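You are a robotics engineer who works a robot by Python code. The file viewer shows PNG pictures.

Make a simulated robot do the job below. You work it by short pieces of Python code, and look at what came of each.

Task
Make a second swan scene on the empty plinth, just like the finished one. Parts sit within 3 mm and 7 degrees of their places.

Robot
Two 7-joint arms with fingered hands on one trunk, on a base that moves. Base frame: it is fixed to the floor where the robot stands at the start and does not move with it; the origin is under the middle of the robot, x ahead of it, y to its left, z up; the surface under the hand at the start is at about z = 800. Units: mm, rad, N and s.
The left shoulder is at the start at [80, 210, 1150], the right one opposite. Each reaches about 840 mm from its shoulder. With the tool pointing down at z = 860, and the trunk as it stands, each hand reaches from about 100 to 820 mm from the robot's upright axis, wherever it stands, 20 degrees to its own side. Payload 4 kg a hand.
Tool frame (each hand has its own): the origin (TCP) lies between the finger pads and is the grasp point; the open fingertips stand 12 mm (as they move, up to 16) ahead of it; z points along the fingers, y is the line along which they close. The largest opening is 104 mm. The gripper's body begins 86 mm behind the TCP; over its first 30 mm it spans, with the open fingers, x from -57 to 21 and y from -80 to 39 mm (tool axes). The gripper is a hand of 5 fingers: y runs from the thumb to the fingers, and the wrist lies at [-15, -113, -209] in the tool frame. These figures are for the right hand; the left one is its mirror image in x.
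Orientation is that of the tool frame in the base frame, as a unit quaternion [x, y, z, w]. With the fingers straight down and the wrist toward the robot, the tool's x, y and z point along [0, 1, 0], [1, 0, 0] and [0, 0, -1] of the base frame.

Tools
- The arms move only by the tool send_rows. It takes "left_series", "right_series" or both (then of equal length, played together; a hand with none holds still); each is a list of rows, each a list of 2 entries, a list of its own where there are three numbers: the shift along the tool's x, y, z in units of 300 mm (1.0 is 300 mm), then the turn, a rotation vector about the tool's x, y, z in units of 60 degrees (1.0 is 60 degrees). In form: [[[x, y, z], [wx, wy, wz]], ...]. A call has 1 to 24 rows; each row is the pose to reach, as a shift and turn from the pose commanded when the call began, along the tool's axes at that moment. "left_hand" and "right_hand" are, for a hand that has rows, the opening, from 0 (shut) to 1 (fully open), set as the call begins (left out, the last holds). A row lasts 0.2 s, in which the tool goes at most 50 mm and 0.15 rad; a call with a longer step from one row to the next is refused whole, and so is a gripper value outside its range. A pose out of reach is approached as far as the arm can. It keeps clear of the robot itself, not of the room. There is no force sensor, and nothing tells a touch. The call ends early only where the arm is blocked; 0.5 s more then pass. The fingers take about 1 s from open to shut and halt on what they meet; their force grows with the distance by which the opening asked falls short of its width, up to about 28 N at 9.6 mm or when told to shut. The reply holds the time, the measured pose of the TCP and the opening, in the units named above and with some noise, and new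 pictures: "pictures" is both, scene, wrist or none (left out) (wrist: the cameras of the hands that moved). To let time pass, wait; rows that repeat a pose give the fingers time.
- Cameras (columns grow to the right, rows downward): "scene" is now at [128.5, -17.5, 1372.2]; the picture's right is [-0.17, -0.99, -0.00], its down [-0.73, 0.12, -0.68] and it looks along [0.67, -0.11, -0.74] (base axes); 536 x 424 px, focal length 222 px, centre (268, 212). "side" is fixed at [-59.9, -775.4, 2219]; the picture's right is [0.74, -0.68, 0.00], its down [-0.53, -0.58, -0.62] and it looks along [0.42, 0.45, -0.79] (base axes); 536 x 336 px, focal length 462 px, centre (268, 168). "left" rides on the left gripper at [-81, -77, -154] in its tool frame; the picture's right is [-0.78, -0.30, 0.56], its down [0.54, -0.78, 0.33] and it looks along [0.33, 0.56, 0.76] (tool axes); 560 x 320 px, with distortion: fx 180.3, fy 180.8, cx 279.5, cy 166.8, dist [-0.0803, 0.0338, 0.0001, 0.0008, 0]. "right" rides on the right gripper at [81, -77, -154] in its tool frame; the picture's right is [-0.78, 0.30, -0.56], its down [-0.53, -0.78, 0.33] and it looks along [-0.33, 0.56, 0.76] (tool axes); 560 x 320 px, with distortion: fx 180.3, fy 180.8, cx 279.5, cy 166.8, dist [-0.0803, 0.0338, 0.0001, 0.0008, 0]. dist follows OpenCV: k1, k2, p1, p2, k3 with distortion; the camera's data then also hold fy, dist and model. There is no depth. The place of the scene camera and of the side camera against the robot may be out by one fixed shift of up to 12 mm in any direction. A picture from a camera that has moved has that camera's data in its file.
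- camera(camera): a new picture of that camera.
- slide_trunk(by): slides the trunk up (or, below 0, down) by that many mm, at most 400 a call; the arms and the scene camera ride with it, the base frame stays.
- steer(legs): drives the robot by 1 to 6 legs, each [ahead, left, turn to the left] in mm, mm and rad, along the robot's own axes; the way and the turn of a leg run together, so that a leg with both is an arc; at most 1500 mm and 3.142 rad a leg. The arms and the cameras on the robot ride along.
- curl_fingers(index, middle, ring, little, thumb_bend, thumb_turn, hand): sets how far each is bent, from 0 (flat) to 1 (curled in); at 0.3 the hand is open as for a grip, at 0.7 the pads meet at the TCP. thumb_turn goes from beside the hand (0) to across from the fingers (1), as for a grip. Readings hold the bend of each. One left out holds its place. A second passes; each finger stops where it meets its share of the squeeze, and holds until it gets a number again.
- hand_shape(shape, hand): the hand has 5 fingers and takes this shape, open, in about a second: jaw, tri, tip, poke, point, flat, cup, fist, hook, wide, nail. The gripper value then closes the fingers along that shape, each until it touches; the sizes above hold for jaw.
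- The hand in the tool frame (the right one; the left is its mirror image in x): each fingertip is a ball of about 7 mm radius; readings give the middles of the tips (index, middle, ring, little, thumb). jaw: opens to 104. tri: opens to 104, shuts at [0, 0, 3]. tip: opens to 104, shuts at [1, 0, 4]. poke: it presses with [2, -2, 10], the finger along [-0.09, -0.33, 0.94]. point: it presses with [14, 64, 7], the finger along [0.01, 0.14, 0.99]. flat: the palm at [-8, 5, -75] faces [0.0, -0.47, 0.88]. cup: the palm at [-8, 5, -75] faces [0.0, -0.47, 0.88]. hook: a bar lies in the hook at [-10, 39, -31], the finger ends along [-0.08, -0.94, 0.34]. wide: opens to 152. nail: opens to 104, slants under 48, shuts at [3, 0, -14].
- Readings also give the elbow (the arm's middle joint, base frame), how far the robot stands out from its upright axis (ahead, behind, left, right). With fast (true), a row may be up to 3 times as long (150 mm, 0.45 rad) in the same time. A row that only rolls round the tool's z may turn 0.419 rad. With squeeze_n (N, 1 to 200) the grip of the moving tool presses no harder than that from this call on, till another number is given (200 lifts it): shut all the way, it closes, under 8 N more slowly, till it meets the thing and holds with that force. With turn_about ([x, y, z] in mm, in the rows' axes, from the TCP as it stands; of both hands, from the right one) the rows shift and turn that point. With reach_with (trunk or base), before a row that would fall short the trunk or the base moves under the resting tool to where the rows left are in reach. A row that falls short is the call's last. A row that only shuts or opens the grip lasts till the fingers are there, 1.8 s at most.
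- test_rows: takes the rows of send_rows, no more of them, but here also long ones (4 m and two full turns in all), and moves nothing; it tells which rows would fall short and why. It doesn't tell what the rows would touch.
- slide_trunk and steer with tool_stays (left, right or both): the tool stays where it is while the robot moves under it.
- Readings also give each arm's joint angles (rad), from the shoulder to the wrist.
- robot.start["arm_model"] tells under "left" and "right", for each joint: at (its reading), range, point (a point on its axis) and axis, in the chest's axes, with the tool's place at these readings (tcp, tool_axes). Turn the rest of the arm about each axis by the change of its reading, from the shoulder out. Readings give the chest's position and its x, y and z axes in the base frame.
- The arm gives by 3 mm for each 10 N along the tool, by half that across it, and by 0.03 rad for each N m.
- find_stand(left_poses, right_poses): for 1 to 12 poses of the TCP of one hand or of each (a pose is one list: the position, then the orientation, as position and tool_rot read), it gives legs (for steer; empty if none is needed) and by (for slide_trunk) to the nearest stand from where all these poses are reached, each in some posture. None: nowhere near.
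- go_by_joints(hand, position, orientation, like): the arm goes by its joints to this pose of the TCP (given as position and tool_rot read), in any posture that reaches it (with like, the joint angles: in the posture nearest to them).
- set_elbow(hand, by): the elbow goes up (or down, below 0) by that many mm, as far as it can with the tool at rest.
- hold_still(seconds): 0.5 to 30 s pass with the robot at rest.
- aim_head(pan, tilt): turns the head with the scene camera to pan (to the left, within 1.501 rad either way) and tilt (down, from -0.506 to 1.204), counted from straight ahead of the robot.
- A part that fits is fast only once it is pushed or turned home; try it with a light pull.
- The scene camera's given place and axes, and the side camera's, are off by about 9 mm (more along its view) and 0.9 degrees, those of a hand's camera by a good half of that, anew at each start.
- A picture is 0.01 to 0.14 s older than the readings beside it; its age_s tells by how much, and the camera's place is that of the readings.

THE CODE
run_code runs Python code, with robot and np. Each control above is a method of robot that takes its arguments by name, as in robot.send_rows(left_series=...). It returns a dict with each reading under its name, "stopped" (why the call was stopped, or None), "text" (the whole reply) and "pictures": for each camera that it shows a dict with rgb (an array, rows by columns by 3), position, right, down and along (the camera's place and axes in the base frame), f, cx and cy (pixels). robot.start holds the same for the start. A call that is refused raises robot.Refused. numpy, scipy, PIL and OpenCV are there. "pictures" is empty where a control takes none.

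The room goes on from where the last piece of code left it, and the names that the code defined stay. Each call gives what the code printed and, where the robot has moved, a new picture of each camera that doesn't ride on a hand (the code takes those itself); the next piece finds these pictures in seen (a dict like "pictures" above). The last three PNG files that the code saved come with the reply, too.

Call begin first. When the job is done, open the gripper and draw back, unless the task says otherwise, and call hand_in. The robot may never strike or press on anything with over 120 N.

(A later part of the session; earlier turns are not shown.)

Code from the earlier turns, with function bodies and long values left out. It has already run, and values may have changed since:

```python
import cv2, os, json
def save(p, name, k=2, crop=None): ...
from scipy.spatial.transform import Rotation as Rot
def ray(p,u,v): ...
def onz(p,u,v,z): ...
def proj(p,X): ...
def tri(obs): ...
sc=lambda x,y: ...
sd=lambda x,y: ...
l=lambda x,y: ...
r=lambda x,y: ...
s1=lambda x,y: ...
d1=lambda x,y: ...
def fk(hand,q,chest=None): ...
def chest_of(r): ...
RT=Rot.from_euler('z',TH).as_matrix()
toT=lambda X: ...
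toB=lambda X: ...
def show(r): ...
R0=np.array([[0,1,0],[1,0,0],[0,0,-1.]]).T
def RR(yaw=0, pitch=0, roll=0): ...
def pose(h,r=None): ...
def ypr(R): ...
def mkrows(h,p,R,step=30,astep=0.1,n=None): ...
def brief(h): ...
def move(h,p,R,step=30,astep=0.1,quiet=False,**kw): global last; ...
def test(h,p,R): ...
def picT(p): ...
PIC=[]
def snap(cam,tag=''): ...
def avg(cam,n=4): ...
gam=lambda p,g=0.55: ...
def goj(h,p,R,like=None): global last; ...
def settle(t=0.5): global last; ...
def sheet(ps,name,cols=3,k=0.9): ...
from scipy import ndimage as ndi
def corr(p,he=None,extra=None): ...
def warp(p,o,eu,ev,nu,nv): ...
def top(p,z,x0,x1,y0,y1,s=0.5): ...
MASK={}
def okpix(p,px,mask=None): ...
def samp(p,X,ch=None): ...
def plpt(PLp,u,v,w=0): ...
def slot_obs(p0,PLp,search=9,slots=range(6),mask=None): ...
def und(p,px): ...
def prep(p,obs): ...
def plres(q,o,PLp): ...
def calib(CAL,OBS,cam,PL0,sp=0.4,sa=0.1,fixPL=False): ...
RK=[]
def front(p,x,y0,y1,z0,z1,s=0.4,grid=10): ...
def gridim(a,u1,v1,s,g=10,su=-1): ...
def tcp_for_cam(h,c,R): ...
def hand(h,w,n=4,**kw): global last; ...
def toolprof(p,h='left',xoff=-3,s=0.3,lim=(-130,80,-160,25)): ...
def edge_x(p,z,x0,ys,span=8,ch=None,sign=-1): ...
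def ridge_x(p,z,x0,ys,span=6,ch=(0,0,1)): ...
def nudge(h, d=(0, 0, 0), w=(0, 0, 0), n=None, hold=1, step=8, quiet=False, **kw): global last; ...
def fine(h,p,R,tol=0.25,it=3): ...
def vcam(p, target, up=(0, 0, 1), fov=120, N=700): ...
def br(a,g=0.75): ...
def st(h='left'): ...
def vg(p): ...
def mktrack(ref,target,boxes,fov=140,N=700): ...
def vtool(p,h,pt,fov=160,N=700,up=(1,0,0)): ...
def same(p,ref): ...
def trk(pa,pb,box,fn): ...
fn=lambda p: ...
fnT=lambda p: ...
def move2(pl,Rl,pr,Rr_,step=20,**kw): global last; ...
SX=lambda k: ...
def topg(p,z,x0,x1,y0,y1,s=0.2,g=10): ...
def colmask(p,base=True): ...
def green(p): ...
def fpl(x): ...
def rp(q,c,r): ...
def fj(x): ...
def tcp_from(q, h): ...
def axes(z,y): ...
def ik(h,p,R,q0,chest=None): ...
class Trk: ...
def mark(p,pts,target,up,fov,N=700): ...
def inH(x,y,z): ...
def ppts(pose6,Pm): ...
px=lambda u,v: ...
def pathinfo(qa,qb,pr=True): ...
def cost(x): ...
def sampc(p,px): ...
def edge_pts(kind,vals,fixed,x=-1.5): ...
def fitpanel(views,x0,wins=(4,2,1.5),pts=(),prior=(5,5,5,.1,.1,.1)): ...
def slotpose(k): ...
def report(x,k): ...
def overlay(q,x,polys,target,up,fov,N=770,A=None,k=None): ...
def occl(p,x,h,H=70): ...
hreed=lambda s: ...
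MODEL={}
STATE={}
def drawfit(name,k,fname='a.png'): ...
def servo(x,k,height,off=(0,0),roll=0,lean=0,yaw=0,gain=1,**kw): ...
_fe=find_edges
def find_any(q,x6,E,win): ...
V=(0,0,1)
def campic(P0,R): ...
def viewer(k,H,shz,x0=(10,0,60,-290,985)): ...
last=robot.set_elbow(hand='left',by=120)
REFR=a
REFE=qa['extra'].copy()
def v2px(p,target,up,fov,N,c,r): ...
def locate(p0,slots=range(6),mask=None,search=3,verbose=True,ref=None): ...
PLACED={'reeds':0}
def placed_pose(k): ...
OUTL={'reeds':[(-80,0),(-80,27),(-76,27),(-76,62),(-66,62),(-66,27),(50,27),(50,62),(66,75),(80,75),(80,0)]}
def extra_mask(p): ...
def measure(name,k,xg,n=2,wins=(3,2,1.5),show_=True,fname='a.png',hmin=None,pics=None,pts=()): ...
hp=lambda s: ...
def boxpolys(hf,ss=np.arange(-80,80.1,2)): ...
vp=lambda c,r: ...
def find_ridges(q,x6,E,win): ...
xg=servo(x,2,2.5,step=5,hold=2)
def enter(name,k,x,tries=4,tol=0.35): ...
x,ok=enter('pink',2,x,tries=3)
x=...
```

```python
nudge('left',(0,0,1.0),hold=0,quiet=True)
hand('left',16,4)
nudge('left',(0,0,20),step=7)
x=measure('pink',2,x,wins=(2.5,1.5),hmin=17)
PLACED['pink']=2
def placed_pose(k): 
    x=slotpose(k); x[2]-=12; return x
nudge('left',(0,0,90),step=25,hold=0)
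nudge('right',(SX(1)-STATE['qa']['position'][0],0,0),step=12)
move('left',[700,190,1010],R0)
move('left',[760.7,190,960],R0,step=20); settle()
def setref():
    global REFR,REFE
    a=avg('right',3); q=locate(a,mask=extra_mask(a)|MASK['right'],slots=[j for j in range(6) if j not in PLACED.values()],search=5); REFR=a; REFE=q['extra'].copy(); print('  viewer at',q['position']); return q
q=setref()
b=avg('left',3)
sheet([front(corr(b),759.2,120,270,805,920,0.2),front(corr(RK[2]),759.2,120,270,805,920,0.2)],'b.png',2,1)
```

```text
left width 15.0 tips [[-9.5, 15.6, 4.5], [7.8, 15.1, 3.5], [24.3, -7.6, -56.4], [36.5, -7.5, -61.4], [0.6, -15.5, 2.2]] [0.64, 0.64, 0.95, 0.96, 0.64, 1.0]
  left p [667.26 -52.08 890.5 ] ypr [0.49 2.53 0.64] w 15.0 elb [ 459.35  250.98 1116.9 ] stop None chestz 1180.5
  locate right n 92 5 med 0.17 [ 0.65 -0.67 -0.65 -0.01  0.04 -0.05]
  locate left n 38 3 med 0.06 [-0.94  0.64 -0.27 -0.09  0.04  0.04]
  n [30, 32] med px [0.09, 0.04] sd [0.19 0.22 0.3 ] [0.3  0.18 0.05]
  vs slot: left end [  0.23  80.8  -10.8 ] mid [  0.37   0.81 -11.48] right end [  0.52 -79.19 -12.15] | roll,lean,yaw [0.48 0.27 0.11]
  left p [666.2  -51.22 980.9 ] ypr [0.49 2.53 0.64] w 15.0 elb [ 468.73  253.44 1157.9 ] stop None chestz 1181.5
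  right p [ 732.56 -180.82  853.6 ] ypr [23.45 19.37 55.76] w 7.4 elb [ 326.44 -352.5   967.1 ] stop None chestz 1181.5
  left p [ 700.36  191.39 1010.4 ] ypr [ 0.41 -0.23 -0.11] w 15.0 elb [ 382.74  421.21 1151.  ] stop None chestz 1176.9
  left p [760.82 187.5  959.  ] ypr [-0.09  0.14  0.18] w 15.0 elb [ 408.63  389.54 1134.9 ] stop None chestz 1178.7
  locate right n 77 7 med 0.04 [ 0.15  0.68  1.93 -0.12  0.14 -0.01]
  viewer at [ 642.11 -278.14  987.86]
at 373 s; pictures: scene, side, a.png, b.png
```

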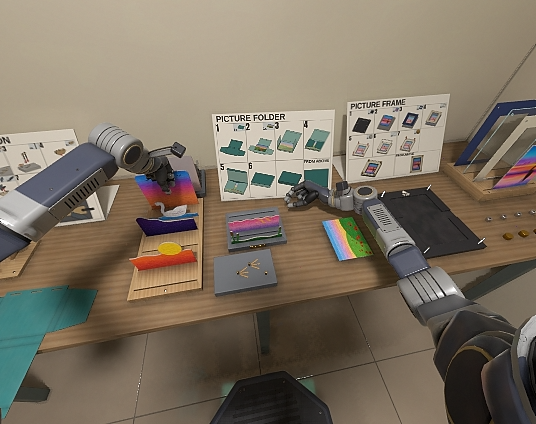

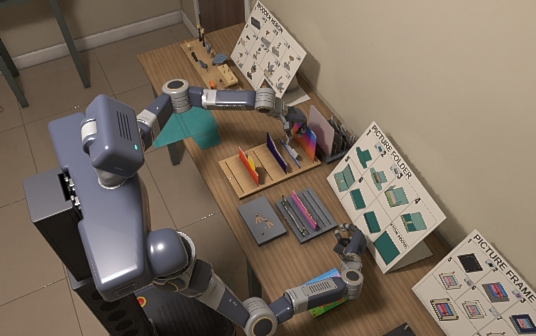

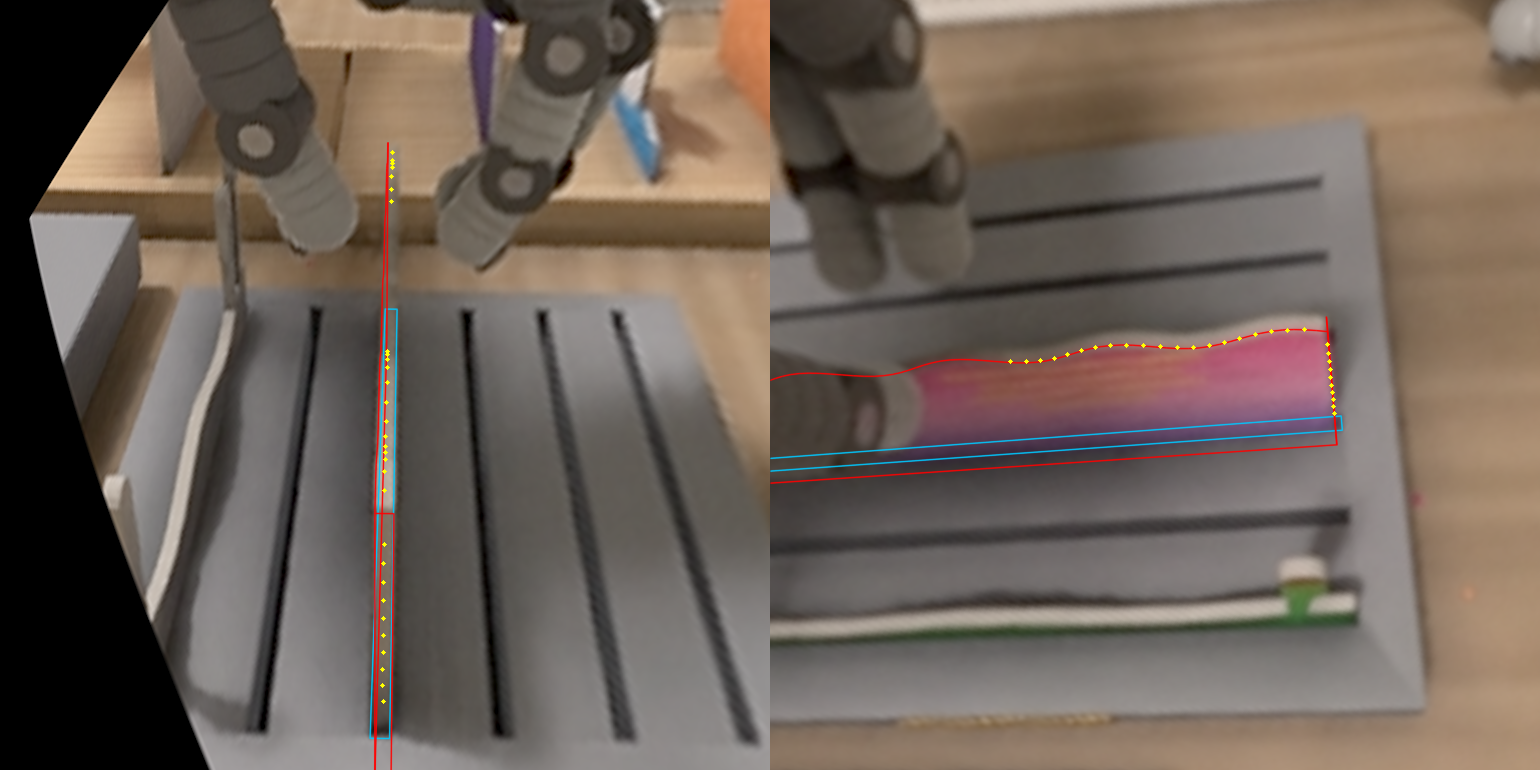

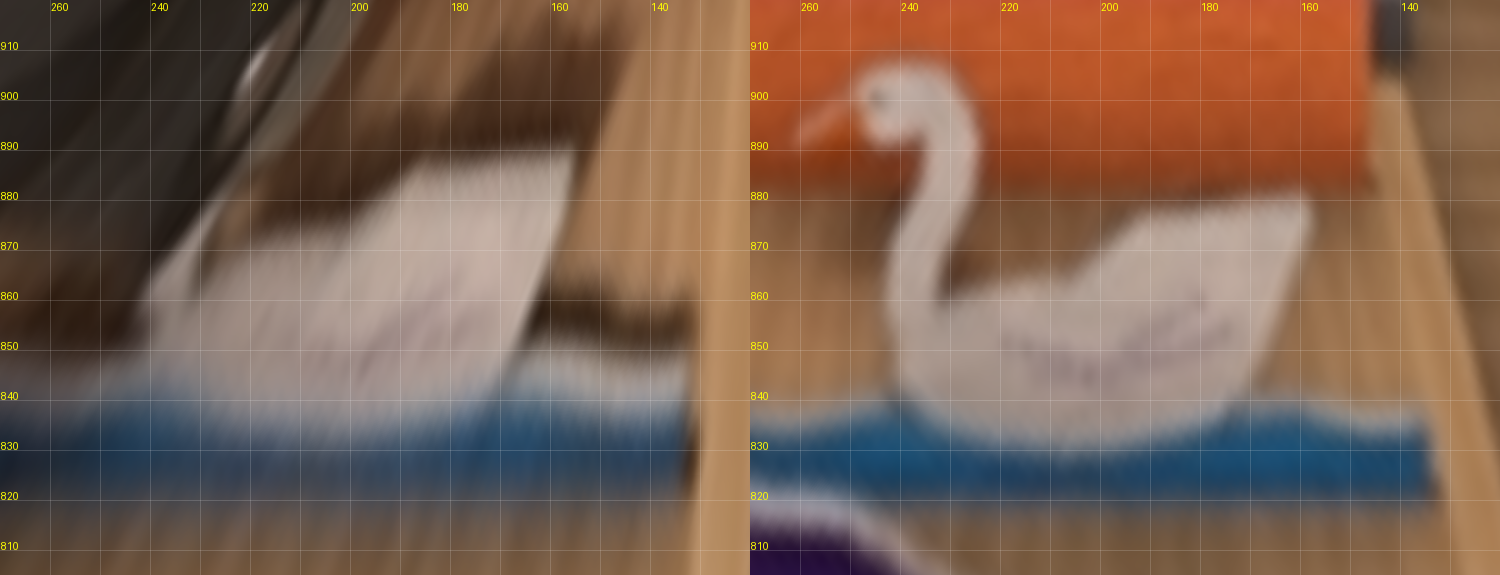

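```python
RS=RR(0,0,4)
move('left',[761,182,915],RS,step=12)
T=Trk('left'); T.to([761,182,890],2); T.to([761,182,869],3)
b=avg('left',2); a=avg('right',2); print(last['left_fingertips'])
sheet([br(vtool(b,'left',[0,-10,0],170)),br(vcam(a,[761,200,890],fov=200))],'a.png',2,1.1)
```

```text
left p [760.32 182.72 915.2 ] ypr [-0.03 -0.09  3.83] w 15.0 elb [ 415.96  375.75 1115.4 ] stop None chestz 1178.5
  est [761.16 181.82 889.93] read [761.48 181.47 889.8   -0.03  -0.09   3.83]
  est [760.96 182.24 868.83] read [760.75 183.45 868.    -0.03  -0.09   3.83]
[[-9.5, 15.6, 4.5], [7.8, 15.1, 3.5], [24.3, -7.6, -56.4], [36.0, -8.4, -61.4], [0.6, -15.5, 2.2]]
at 377 s; pictures: scene, side, a.png
```

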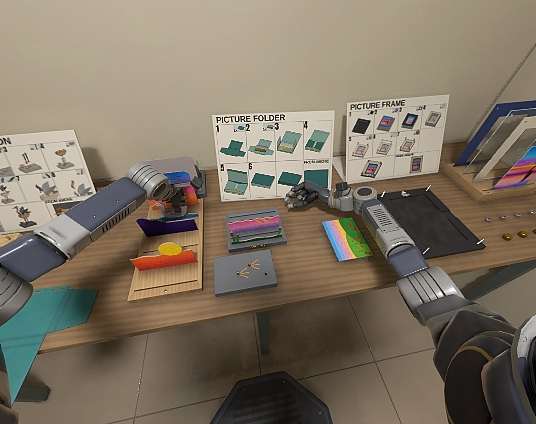

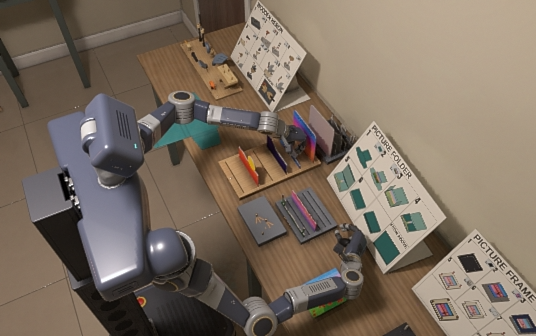

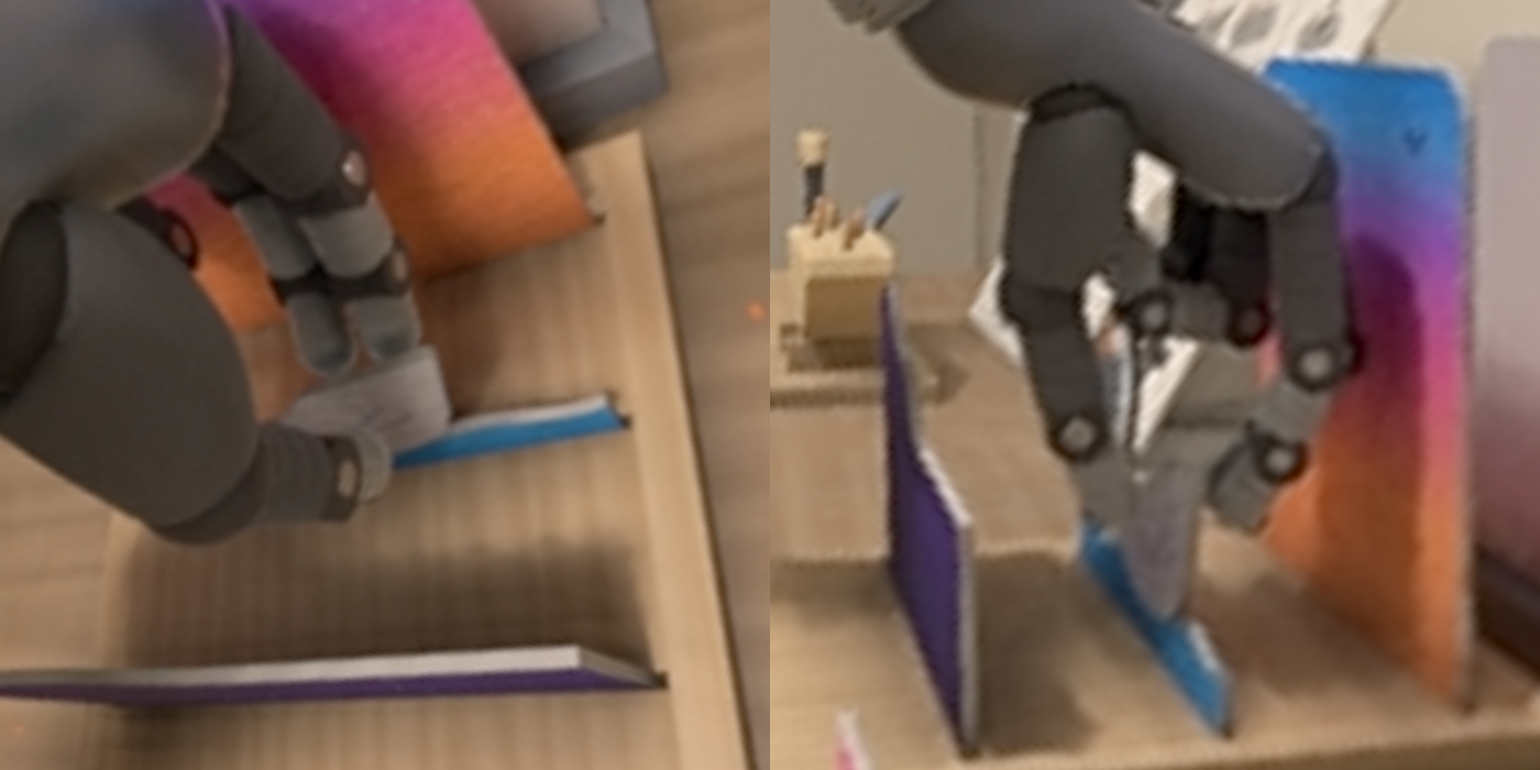

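```python
b0=b
hand('left',0,6,squeeze_n=8); print(st())
b1=avg('left',2)
nudge('left',(0,0,12),step=3,hold=0); nudge('left',(0,0,16),step=4); print(last['left_fingertips'])
b2=avg('left',2); a=avg('right',2)
sheet([br(vtool(p,'left',[0,-15,-20],130)) for p in (b1,b2)]+[br(vcam(a,[761,200,890],fov=200))],'a.png',3,0.75)
```

```text
left width 0.0 tips [[-9.0, 5.2, 3.7], [8.4, 6.2, 3.9], [25.3, -6.6, -62.2], [36.3, -8.3, -67.6], [0.3, -7.6, 3.0]] [0.7, 0.7, 1.0, 1.0, 0.7, 1.0]
[760.7  183.23 868.2   -0.03  -0.09   3.83]
  left p [760.48 181.73 880.2 ] ypr [-0.03 -0.07  3.67] w 0.0 elb [ 409.73  371.53 1100.8 ] stop None chestz 1182.2
  left p [761.3  182.15 898.4 ] ypr [-0.03 -0.09  3.83] w 0.0 elb [ 410.03  373.16 1106.7 ] stop None chestz 1182.2
[[-9.0, 5.2, 3.7], [8.4, 6.2, 3.9], [24.6, -4.9, -64.9], [37.3, -6.2, -70.5], [0.3, -7.6, 3.0]]
at 381 s; pictures: scene, side, a.png
```

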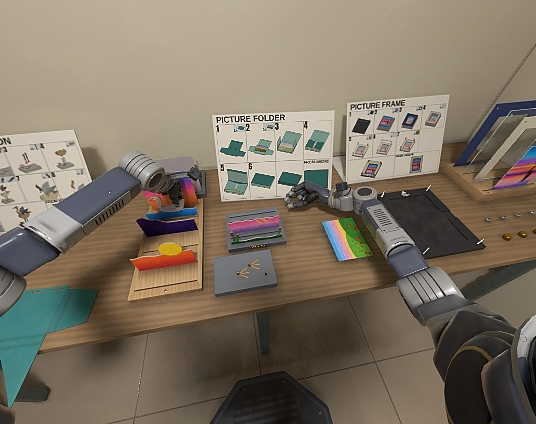

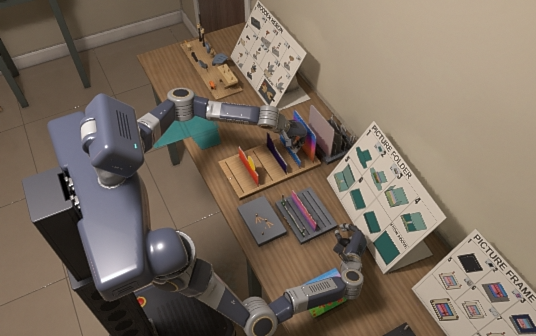

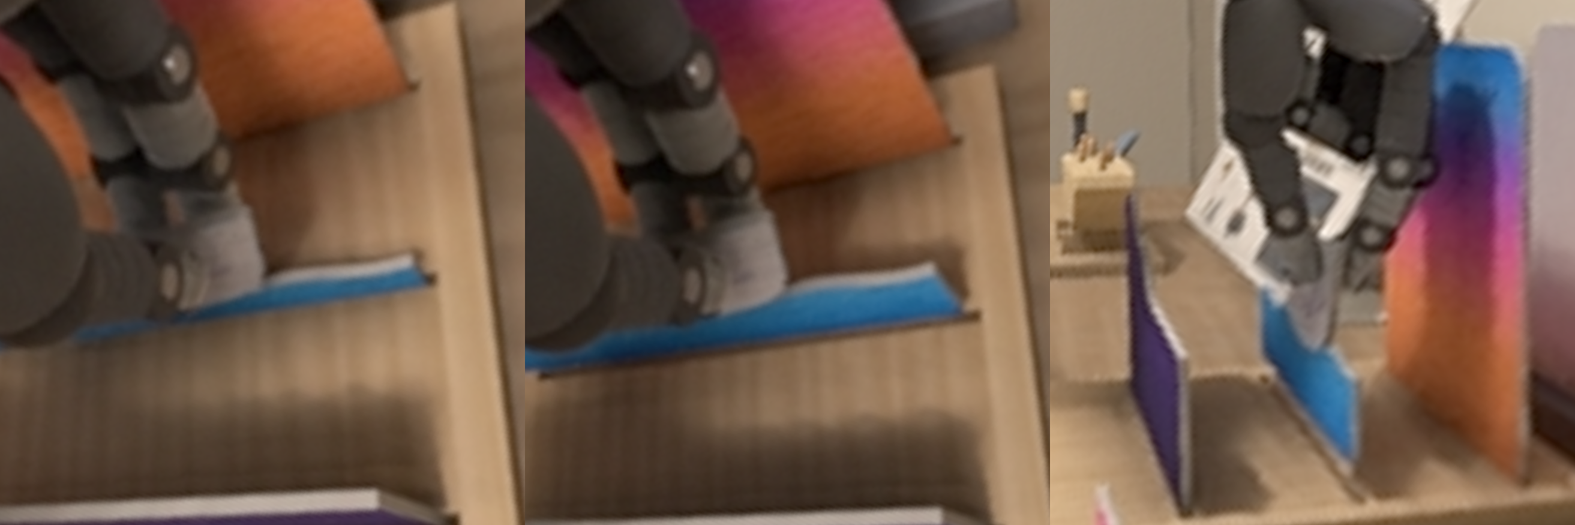

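```python
nudge('left',(-4,0,105),step=27,hold=0)
move('left',[SX(1)+1,-84,985],RS,step=40)
nudge('left',(0,0,-80),step=18,hold=1)
a=avg('right',2); b=avg('left',2); print(last['t'],last['left_fingertips'])
sheet([br(vcam(a,[SX(1),-70,872],fov=175)),br(vtool(b,'left',[0,5,-40],170))],'b.png',2,1.1)
```

```text
left p [ 757.68  182.13 1003.1 ] ypr [-0.09  0.    3.76] w 0.0 elb [ 419.41  378.   1162.3 ] stop None chestz 1179.0
  left p [641.13 -83.34 983.5 ] ypr [-0.09 -0.02  3.92] w 0.0 elb [ 470.32  210.33 1167.1 ] stop None chestz 1176.3
  left p [641.7  -82.36 903.8 ] ypr [-0.1  -0.11  3.99] w 0.0 elb [ 466.76  214.46 1125.6 ] stop None chestz 1183.8
386.8 [[-7.1, 5.0, 4.1], [8.4, 6.2, 3.9], [24.6, -4.9, -64.9], [37.3, -6.2, -70.5], [0.3, -7.6, 3.0]]
at 387 s; pictures: scene, side, b.png
```

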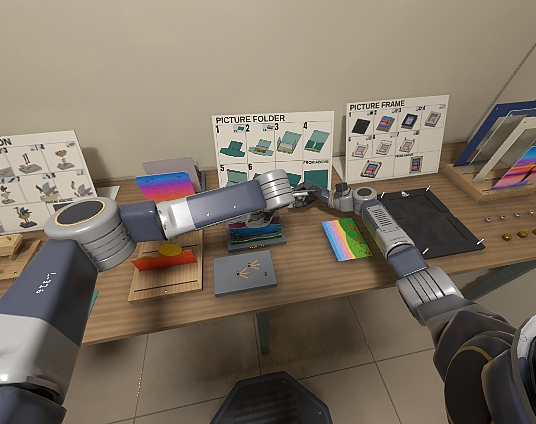

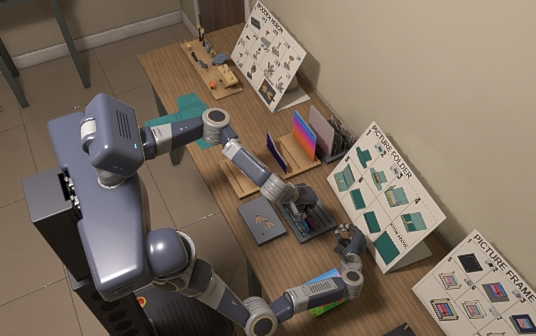

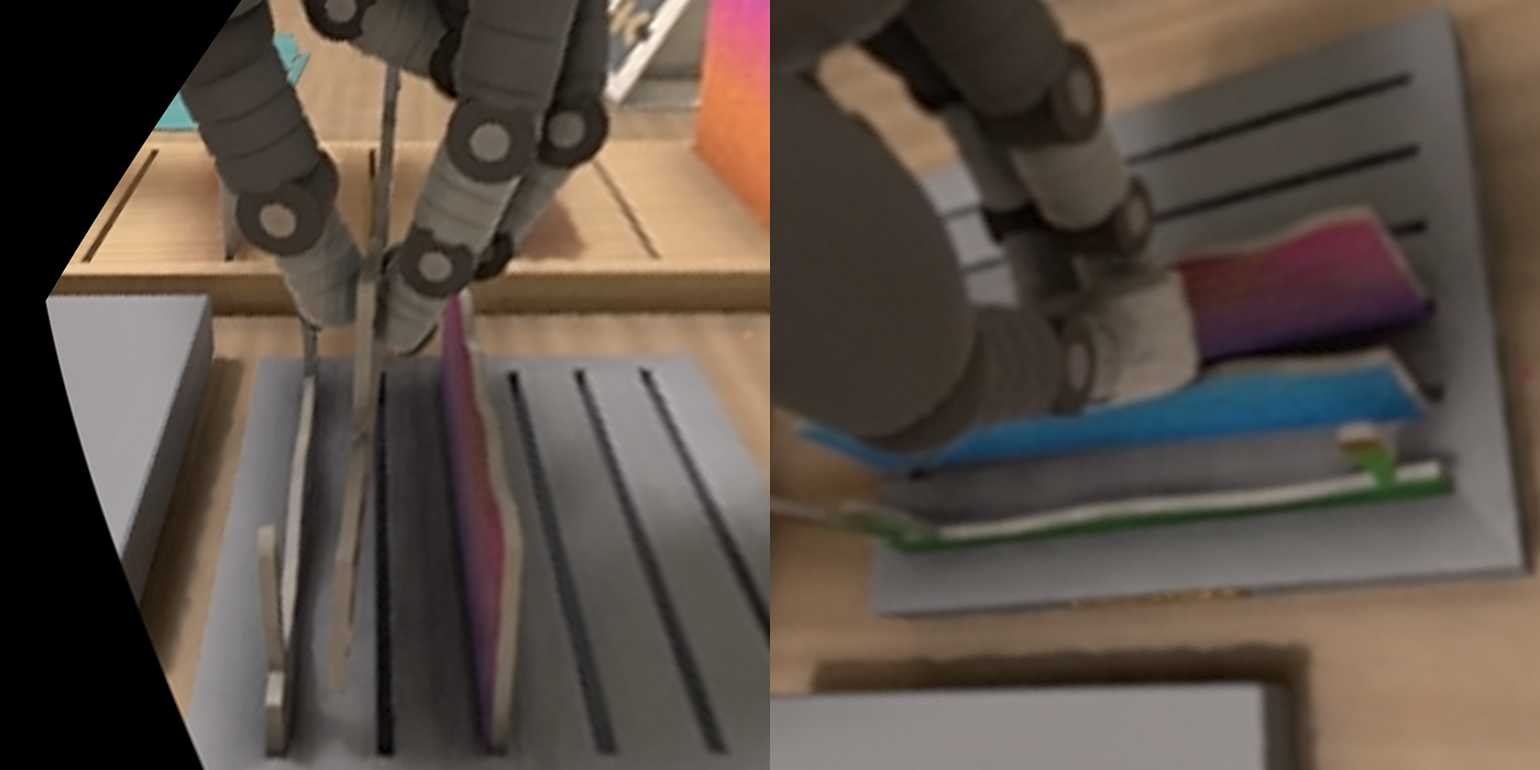

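```python
SW=[(-80,30),(-72,29.5),(-50,32.5),(-44,33),(-56,74),(-22,70),(-8,57),(0,57),(18,53),(12,88),(22,100),(34,96),(47,87),(22,86),(29,60),(27,35),(55,29),(80,32)]
OUTL['swan']=[(-80,0)]+SW+[(80,0)]
MODEL['swan']=dict(H=100,fov=180,zc=866,ch=np.array([-1,-0.8,0.]),left=edge_pts('bottom',np.arange(-62,62,3),0)+edge_pts('right',np.arange(8,27,2.5),-80),
   right=[((0,-80,h),V,1) for h in np.arange(3,28,3)]+[((0,-44-12*f,33+41*f),(0,-.3,1),1) for f in np.linspace(0.15,0.9,8)]+[((0,18-6*f,53+35*f),(0,0,1),0) for f in np.linspace(0.35,1,8)],
   polys=[[(-1.5,s_,h_) for s_,h_ in OUTL['swan']+[(-80,0)]],[(-1.5,-80,30),(1.5,-80,30),(1.5,-80,0),(-1.5,-80,0)]])
vp=lambda c,r:v2px(a,[SX(1),-70,872],(0,0,1),175,700,c/1.1,r/1.1)
pts=[('right',(0,-80,30),vp(346,560)),('right',(0,-80,0),vp(337,690)),('right',(0,-56,74),vp(366,281))]
P0,Rc=pose('left'); xg=np.r_[P0+[-5,32,-65.5],0,np.radians(3),np.radians(-3)]
x=measure('swan',1,xg,pics=(b,a),wins=(4,3,2,1.5),pts=pts)
```

```text
locate right n 55 5 med 0.09 [-0.55 -0.3  -0.33  0.04  0.01 -0.15]
  locate left n 12 1 med 0.04 [-0.32 -0.54 -0.19 -0.04  0.03 -0.04]
  n [50, 17] med px [0.07, 0.04] sd [0.16 0.17 0.55] [0.37 0.15 0.09]
  vs slot: left end [ 0.89 79.65 13.79] mid [-4.27 -0.16 15.81] right end [ -9.43 -79.96  17.84] | roll,lean,yaw [-1.33  3.81 -3.74]
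at 387 s; pictures: a.png
```

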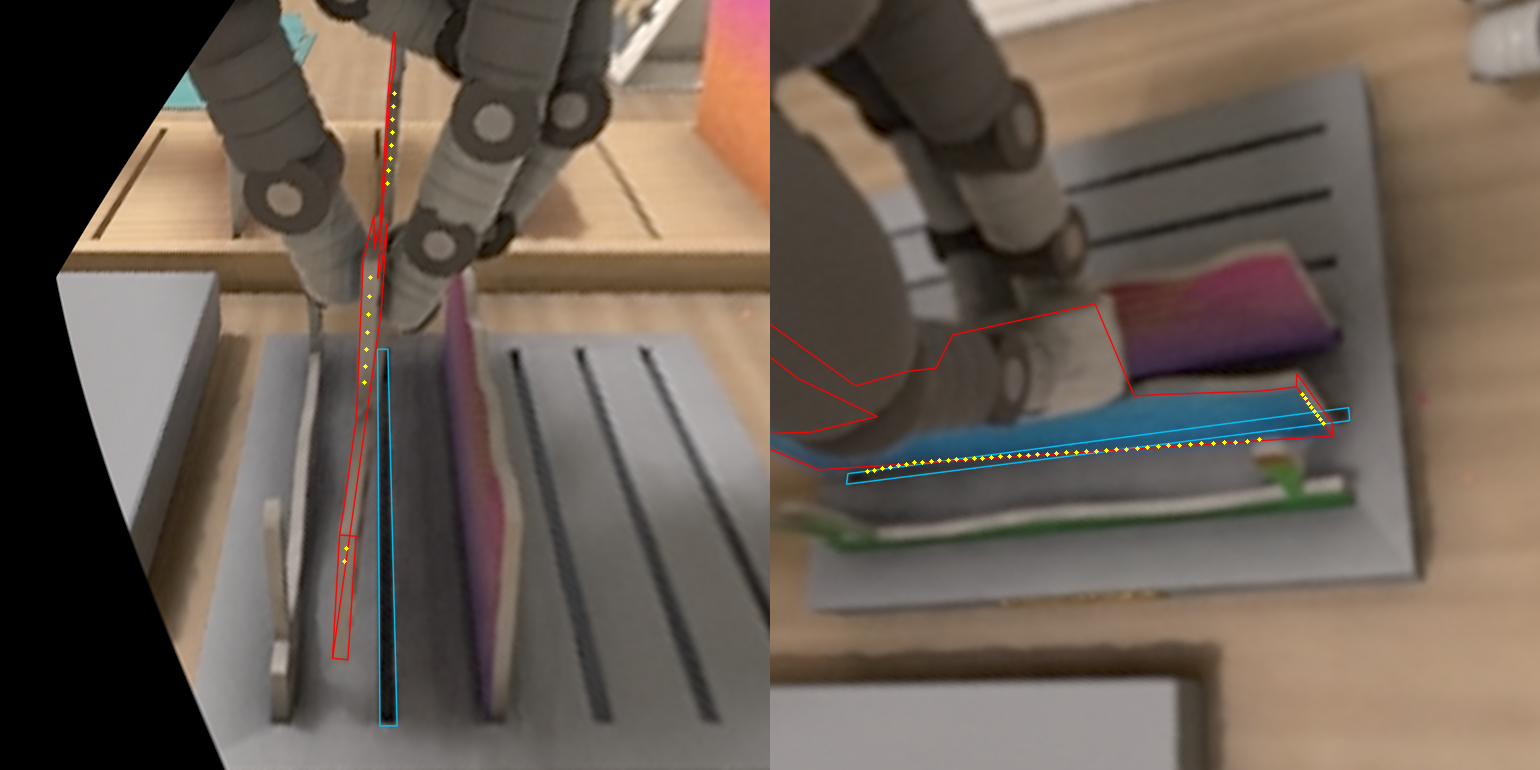

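```python
mL=np.zeros((320,560),np.uint8); pl_=np.array([[1400-c_,r_] for c_,r_ in [[668,470],[720,400],[800,335],[860,320],[1000,395],[1170,520],[1400,560],[1400,800],[1020,800],[880,590],[750,605],[665,545]]])/2.5
cv2.fillPoly(mL,[pl_.astype(np.int32)],1); MASKOPEN=MASK['left'].copy(); MASK['left']=cv2.dilate(mL,np.ones((5,5),np.uint8))>0
CUR=['swan']
def polymask(p,x,outl,hlo=-3):
    q=corr(p); m=np.zeros(p['rgb'].shape[:2],np.uint8)
    o=np.array(outl,float); o=np.vstack([np.linspace(o[i],o[(i+1)%len(o)],8) for i in range(len(o))]); o[:,1]=np.where(o[:,1]<=0,hlo,o[:,1]); o[:,0]*=1.02
    for xx in (-3.5,0,3.5):
        X=ppts(x,np.c_[np.full(len(o),xx),o]); d=X-q['position']
        X=X[(d@q['along'])/np.linalg.norm(d,axis=1)>0.35]
        if len(X)>2: cv2.fillPoly(m,[proj(q,X).astype(np.int32)],1)
    return cv2.dilate(m,np.ones((3,3),np.uint8))>0
def occl(p,x,h,H=70):
    q=corr(p); m=polymask(p,x,OUTL[CUR[0]]).astype(np.uint8)
    if p['cam']!=h:
        P0=toT(p['read'][h+'_position']);Rt=RT.T@Rot.from_quat(p['read'][h+'_tool_rot']).as_matrix()
        X=np.array([P0+Rt@np.array(v) for v in [(a_,b_,c_) for a_ in (-20,20) for b_,c_ in ((-20,13),(20,13),(-45,-50),(50,-35),(-45,-90),(40,-90))]])
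        d=X-q['position']; X=X[(d@q['along'])/np.linalg.norm(d,axis=1)>0.35]
        cv2.fillConvexPoly(m,cv2.convexHull(proj(q,X).astype(np.int32)),1)
    return (m>0)|MASK[p['cam']]
x=measure('swan',1,x,pics=(b,a),pts=pts,show_=False)
xg=servo(x,1,4,step=5,hold=2)
x=measure('swan',1,xg); print(last['t'],last['left_fingertips'])
```

```text
locate right n 53 5 med 0.09 [-0.68 -0.38 -0.11  0.02  0.02 -0.17]
  locate left n 18 2 med 0.03 [-0.36 -0.51 -0.18 -0.03  0.04 -0.06]
  n [50, 17] med px [0.07, 0.05] sd [0.17 0.17 0.57] [0.38 0.15 0.09]
  vs slot: left end [ 0.92 79.64 13.9 ] mid [-4.29 -0.17 15.93] right end [ -9.5  -79.97  17.96] | roll,lean,yaw [-1.33  3.78 -3.78]
  move [  2.06  -1.25 -12.56] [ 1.34 -3.78  3.78]
  left p [644.35 -83.01 891.7 ] ypr [3.98 3.66 5.31] w 0.0 elb [ 465.13  201.73 1121.2 ] stop None chestz 1183.8
  locate right n 53 4 med 0.07 [-0.68 -0.06 -0.19 -0.03  0.01 -0.19]
  locate left n 10 1 med 0.04 [ 0.06 -0.97 -0.15 -0.03  0.01 -0.12]
  n [50, 25] med px [0.09, 0.09] sd [0.24 0.18 0.66] [0.45 0.19 0.13]
  vs slot: left end [-0.44 79.53  8.3 ] mid [-0.29 -0.47  7.98] right end [ -0.13 -80.47   7.66] | roll,lean,yaw [0.23 0.27 0.11]
388.2 [[-7.1, 5.0, 4.1], [8.4, 6.2, 3.9], [24.6, -4.9, -64.9], [37.3, -6.2, -70.5], [0.3, -7.6, 3.0]]
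at 388 s; pictures: scene, side, a.png
```

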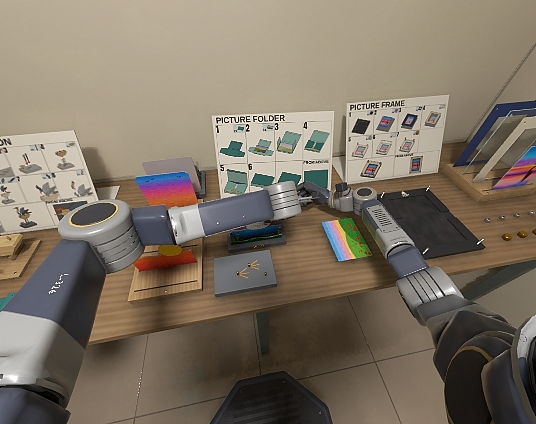

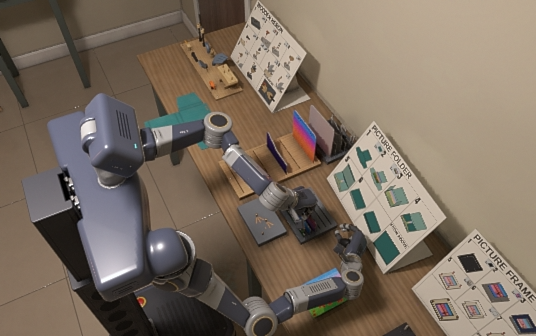

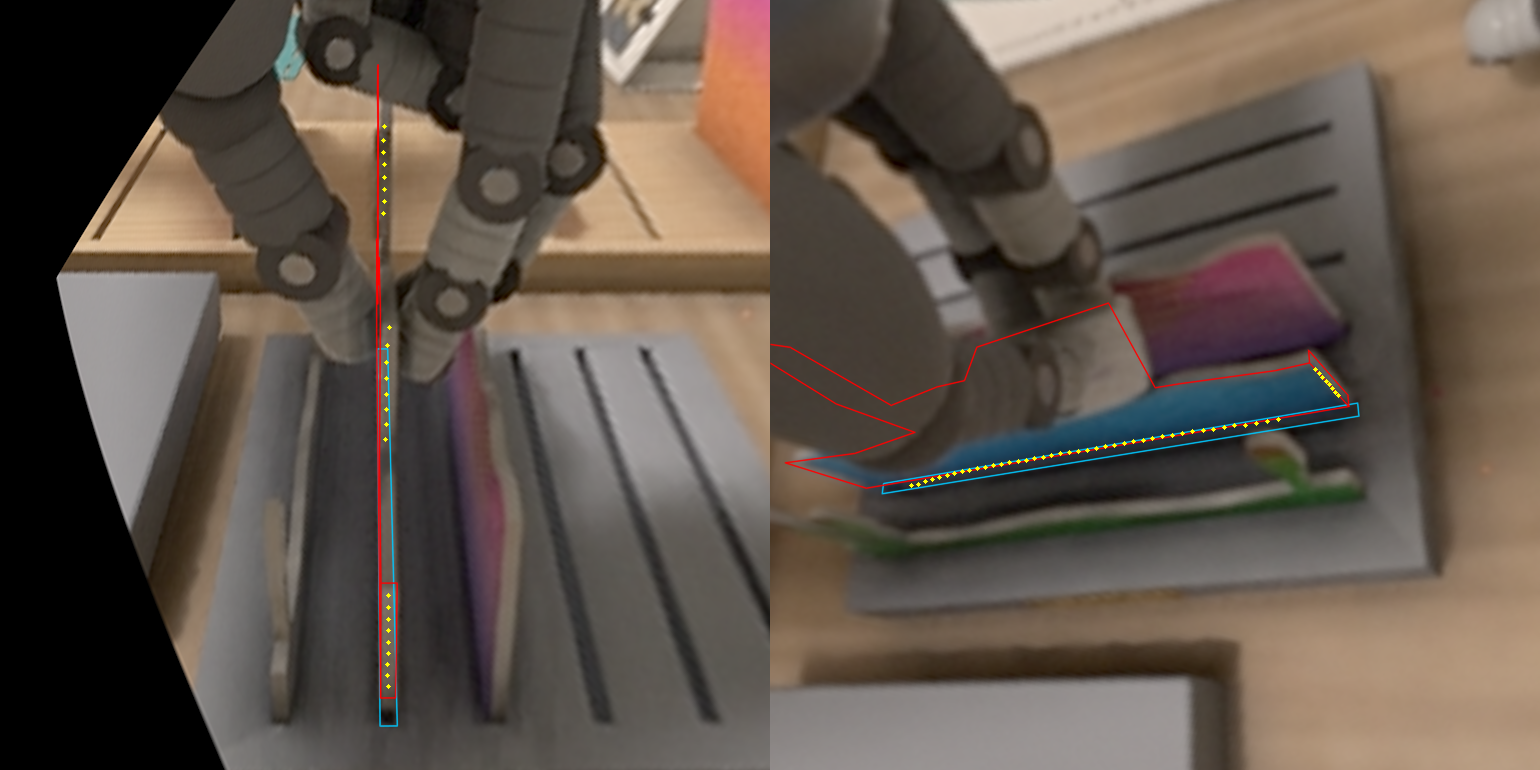

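```python
def find_lum(q,x6,E,win):
    res=[]; ts=np.arange(-win-3,win+3.01,0.1)
    for Pm,Tm,sg in E:
        Pm=np.array(Pm,float); p0=proj(q,ppts(x6,Pm))[0]; t=proj(q,ppts(x6,Pm+np.array(Tm)))[0]-p0; t/=np.linalg.norm(t); n=np.array([-t[1],t[0]])
        n*=np.sign(n@(proj(q,ppts(x6,Pm+[0,0,1]))[0]-p0))
        c=np.mean([sampc(q,p0+n*ts[:,None]+dt*t) for dt in (-.4,0,.4)],0).mean(1)
        g=ndi.gaussian_filter1d(c,5,order=1); g[np.abs(ts)>win]=-1e9; k=np.argmax(g)
        if g[k]>0.6 and abs(ts[k])<win-0.15: res+=[(Pm,n,p0+n*ts[k])]*3
    return res
def find_any(q,x6,E,win):
    Eg=[e for e in E if not np.isscalar(e[2])]; Rg=[e for e in E if np.isscalar(e[2]) and e[2]!='up']; Lg=[e for e in E if isinstance(e[2],str)]
    return (_fe(q,x6,Eg,win) if Eg else [])+(find_ridges(q,x6,Rg,win) if Rg else [])+(find_lum(q,x6,Lg,max(win,2.5)) if Lg else [])
find_edges=find_any
CORNER=[((0,-80,0),(1,0,0),'up')]
MODEL['swan']['right']+=CORNER*2
MODEL['swan']['left']=edge_pts('bottom',np.arange(-58,56,9),0)+edge_pts('right',np.arange(8,27,2.5),-80)
x=measure('swan',1,x+np.r_[0,0,-2,0,0,0],pics=(STATE['b'],STATE['a']),show_=False)
sheet([overlay(STATE['qa'],x,MODEL['swan']['polys'][1:],[SX(1),-130,835],(0,0,1),60,A=STATE['A'],k=1),overlay(STATE['qb'],x,MODEL['swan']['polys'],[SX(1)+15,-120,835],(1,0,0),90,A=STATE['A'],k=1)],'a.png',2,1)
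```

```text
locate right n 53 4 med 0.07 [-0.68 -0.06 -0.19 -0.03  0.01 -0.19]
  locate left n 10 1 med 0.04 [ 0.06 -0.97 -0.15 -0.03  0.01 -0.12]
  n [21, 31] med px [0.13, 0.05] sd [0.23 0.21 0.64] [0.59 0.17 0.13]
  vs slot: left end [ 0.42 79.86  8.39] mid [ 0.22 -0.11  6.34] right end [  0.03 -80.08   4.29] | roll,lean,yaw [ 1.47 -0.17 -0.14]
at 388 s; pictures: a.png
```

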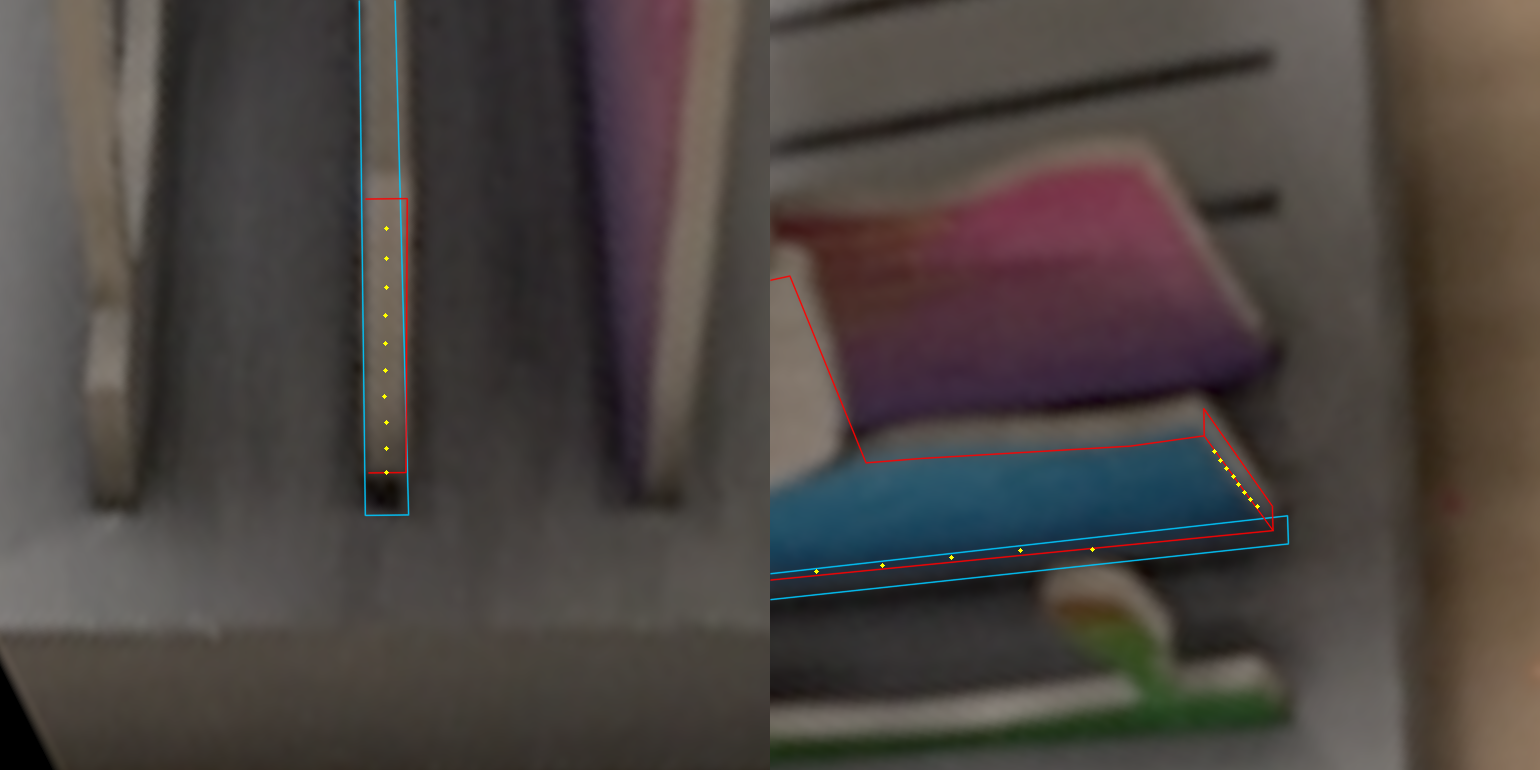

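```python
MODEL['swan']['left']=[((p_[0],p_[1],3.0),t_,i_) for p_,t_,i_ in edge_pts('bottom',np.arange(-58,56,4),0)]+edge_pts('right',np.arange(8,27,2.5),-80)
x=measure('swan',1,x,pics=(STATE['b'],STATE['a']),show_=False)
def enter(name,k,x,tries=4,tol=0.35,hb=1.2):
    for i in range(tries):
        sp=slotpose(k); Rs=Rot.from_rotvec(sp[3:]); c=Rs.inv().apply(ppts(x,np.array([[0,80,0],[0,0,0],[0,-80,0.]]))-sp[:3]); w=np.degrees((Rs.inv()*Rot.from_rotvec(x[3:])).as_rotvec())
        if np.abs(c[:,0]).max()<tol+0.12 and abs(c[1,0])<tol and abs(c[1,1])<0.6 and c[1,2]<2.3:
            dz=-(c[1,2]+2.8); print('  ENTER')
            nudge('left',(-c[1,0]*0.5,0,dz),step=1,hold=1)
            x=measure(name,k,x+np.r_[0,0,dz,0,0,0],wins=(2.5,1.5),hmin=4)
            return x,True
        ww=np.where(np.abs(w)>[0.5,1.2,0.18],0,w)
        xg=servo(x,k,hb+abs(ww[0])*1.0,roll=ww[0],lean=ww[1],yaw=ww[2],step=1.5,hold=1)
        x=measure(name,k,xg,wins=(2.5,1.5))
    return x,False
x,ok=enter('swan',1,x,tries=3); print(ok,last['t'],last['left_fingertips'])
```

```text
locate right n 53 4 med 0.07 [-0.68 -0.06 -0.19 -0.03  0.01 -0.19]
  locate left n 10 1 med 0.04 [ 0.06 -0.97 -0.15 -0.03  0.01 -0.12]
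  n [37, 31] med px [0.08, 0.04] sd [0.19 0.19 0.5 ] [0.45 0.14 0.11]
  vs slot: left end [-0.3  79.53  5.03] mid [-0.2  -0.47  4.82] right end [ -0.1  -80.47   4.6 ] | roll,lean,yaw [0.15 0.15 0.07]
  move [ 0.2   0.47 -3.46] [ 0. -0. -0.]
  left p [644.   -84.03 889.6 ] ypr [3.98 3.66 5.31] w 0.0 elb [ 464.34  200.8  1119.1 ] stop None chestz 1183.8
  locate right n 53 4 med 0.07 [-0.68 -0.07 -0.12 -0.03  0.02 -0.18]
  locate left n 10 1 med 0.04 [ 0.11 -0.54 -0.04 -0.   -0.01 -0.09]
  n [37, 31] med px [0.09, 0.07] sd [0.21 0.19 0.51] [0.46 0.16 0.12]
  vs slot: left end [ 0.19 79.84  1.54] mid [ 0.24 -0.16  1.86] right end [  0.29 -80.16   2.19] | roll,lean,yaw [-0.23  0.26  0.04]
  ENTER
  left p [643.89 -84.37 883.5 ] ypr [3.82 3.66 5.15] w 0.0 elb [ 464.1   200.53 1116.1 ] stop None chestz 1183.8
  locate right n 53 4 med 0.08 [-0.65 -0.12 -0.1  -0.04  0.01 -0.18]
  locate left n 10 1 med 0.09 [ 0.42 -0.47  0.22  0.02 -0.05 -0.11]
  n [8, 24] med px [0.03, 0.09] sd [0.31 0.35 5.47] [1.14 0.25 0.17]
  vs slot: left end [ 0.22 80.72  0.23] mid [ 0.25  0.73 -0.74] right end [  0.29 -79.26  -1.71] | roll,lean,yaw [0.7  0.36 0.03]
True 390.4 [[-7.1, 5.0, 4.1], [8.4, 6.2, 3.9], [24.6, -4.9, -64.9], [37.3, -6.2, -70.5], [0.3, -7.6, 3.0]]
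at 390 s; pictures: scene, side, a.png
```

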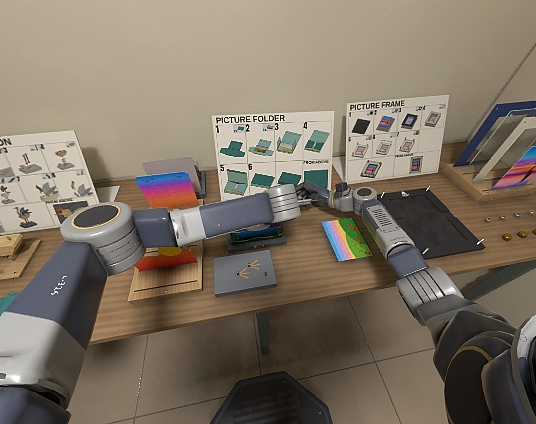

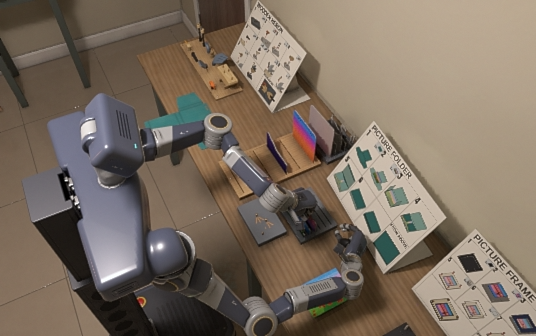

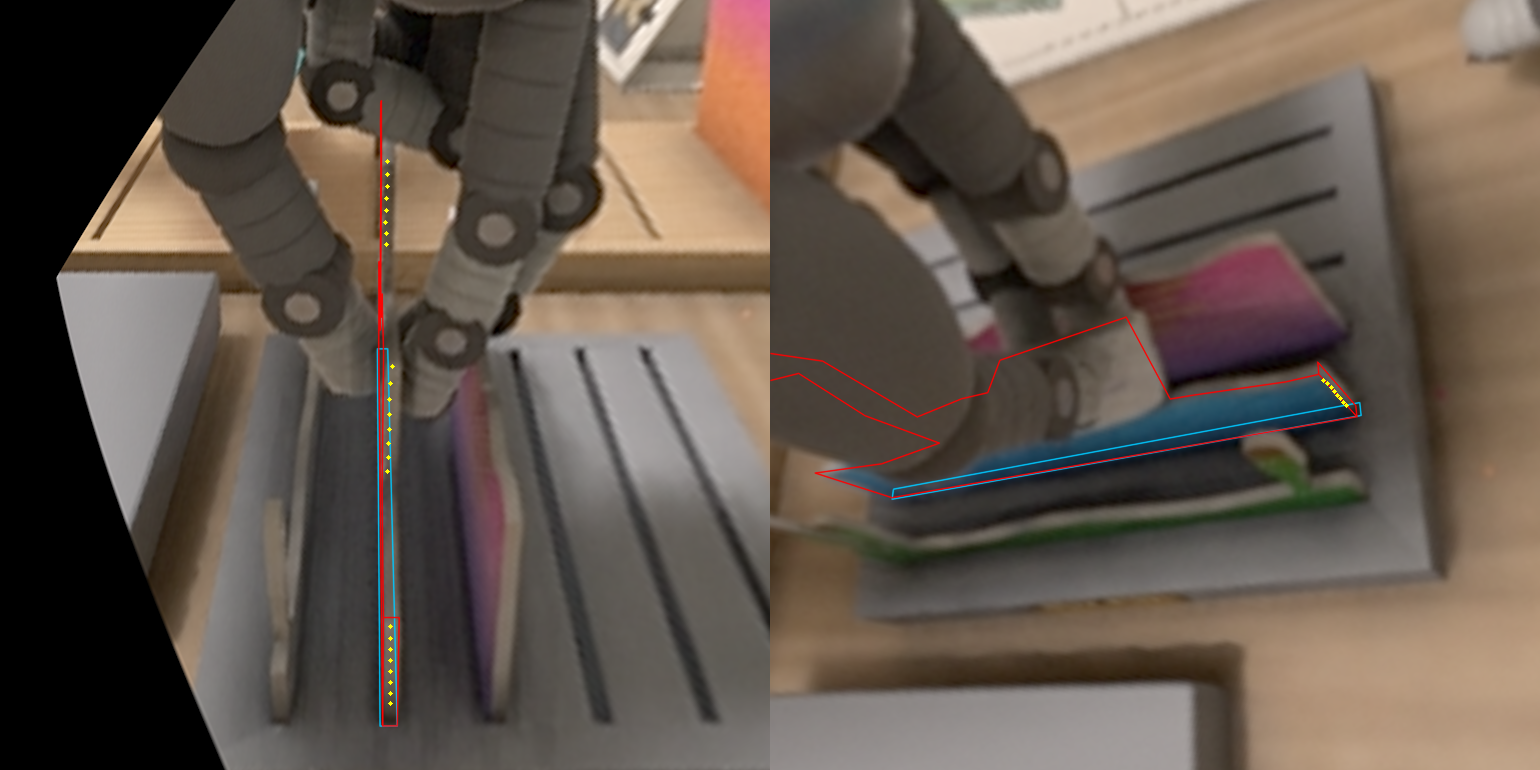

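```python
bprev=[p for p in PIC if p['cam']=='left'][-2]; bnow=STATE['b']
fnS=lambda p:vtool(p,'left',[0,-20,-30],90)
def inhand(b1,b2,boxes,fn,k):
    return [np.round(trk(b1,b2,bx,fn)*k,2).tolist() for bx in boxes]
aprev=STATE['a']
nudge('left',(0,0,-3.2),step=1,hold=1)
b3=avg('left',2); a3=avg('right',2); print(last['left_fingertips'])
sheet([br(fnS(same(p,bprev)),0.6) for p in (bprev,bnow,b3)]+[br(vcam(same(p,aprev),[SX(1),-110,860],fov=110),0.6) for p in ([p for p in PIC if p['cam']=='right'][-3],aprev,a3)],'a.png',3,0.75)
```

```text
left p [645.06 -83.34 880.8 ] ypr [3.82 3.66 5.15] w 0.0 elb [ 463.54  199.14 1116.4 ] stop None chestz 1183.8
[[-7.1, 5.0, 4.1], [8.4, 6.2, 3.9], [24.6, -4.9, -64.9], [37.3, -6.2, -70.5], [0.3, -7.6, 3.0]]
at 392 s; pictures: scene, side, a.png
```

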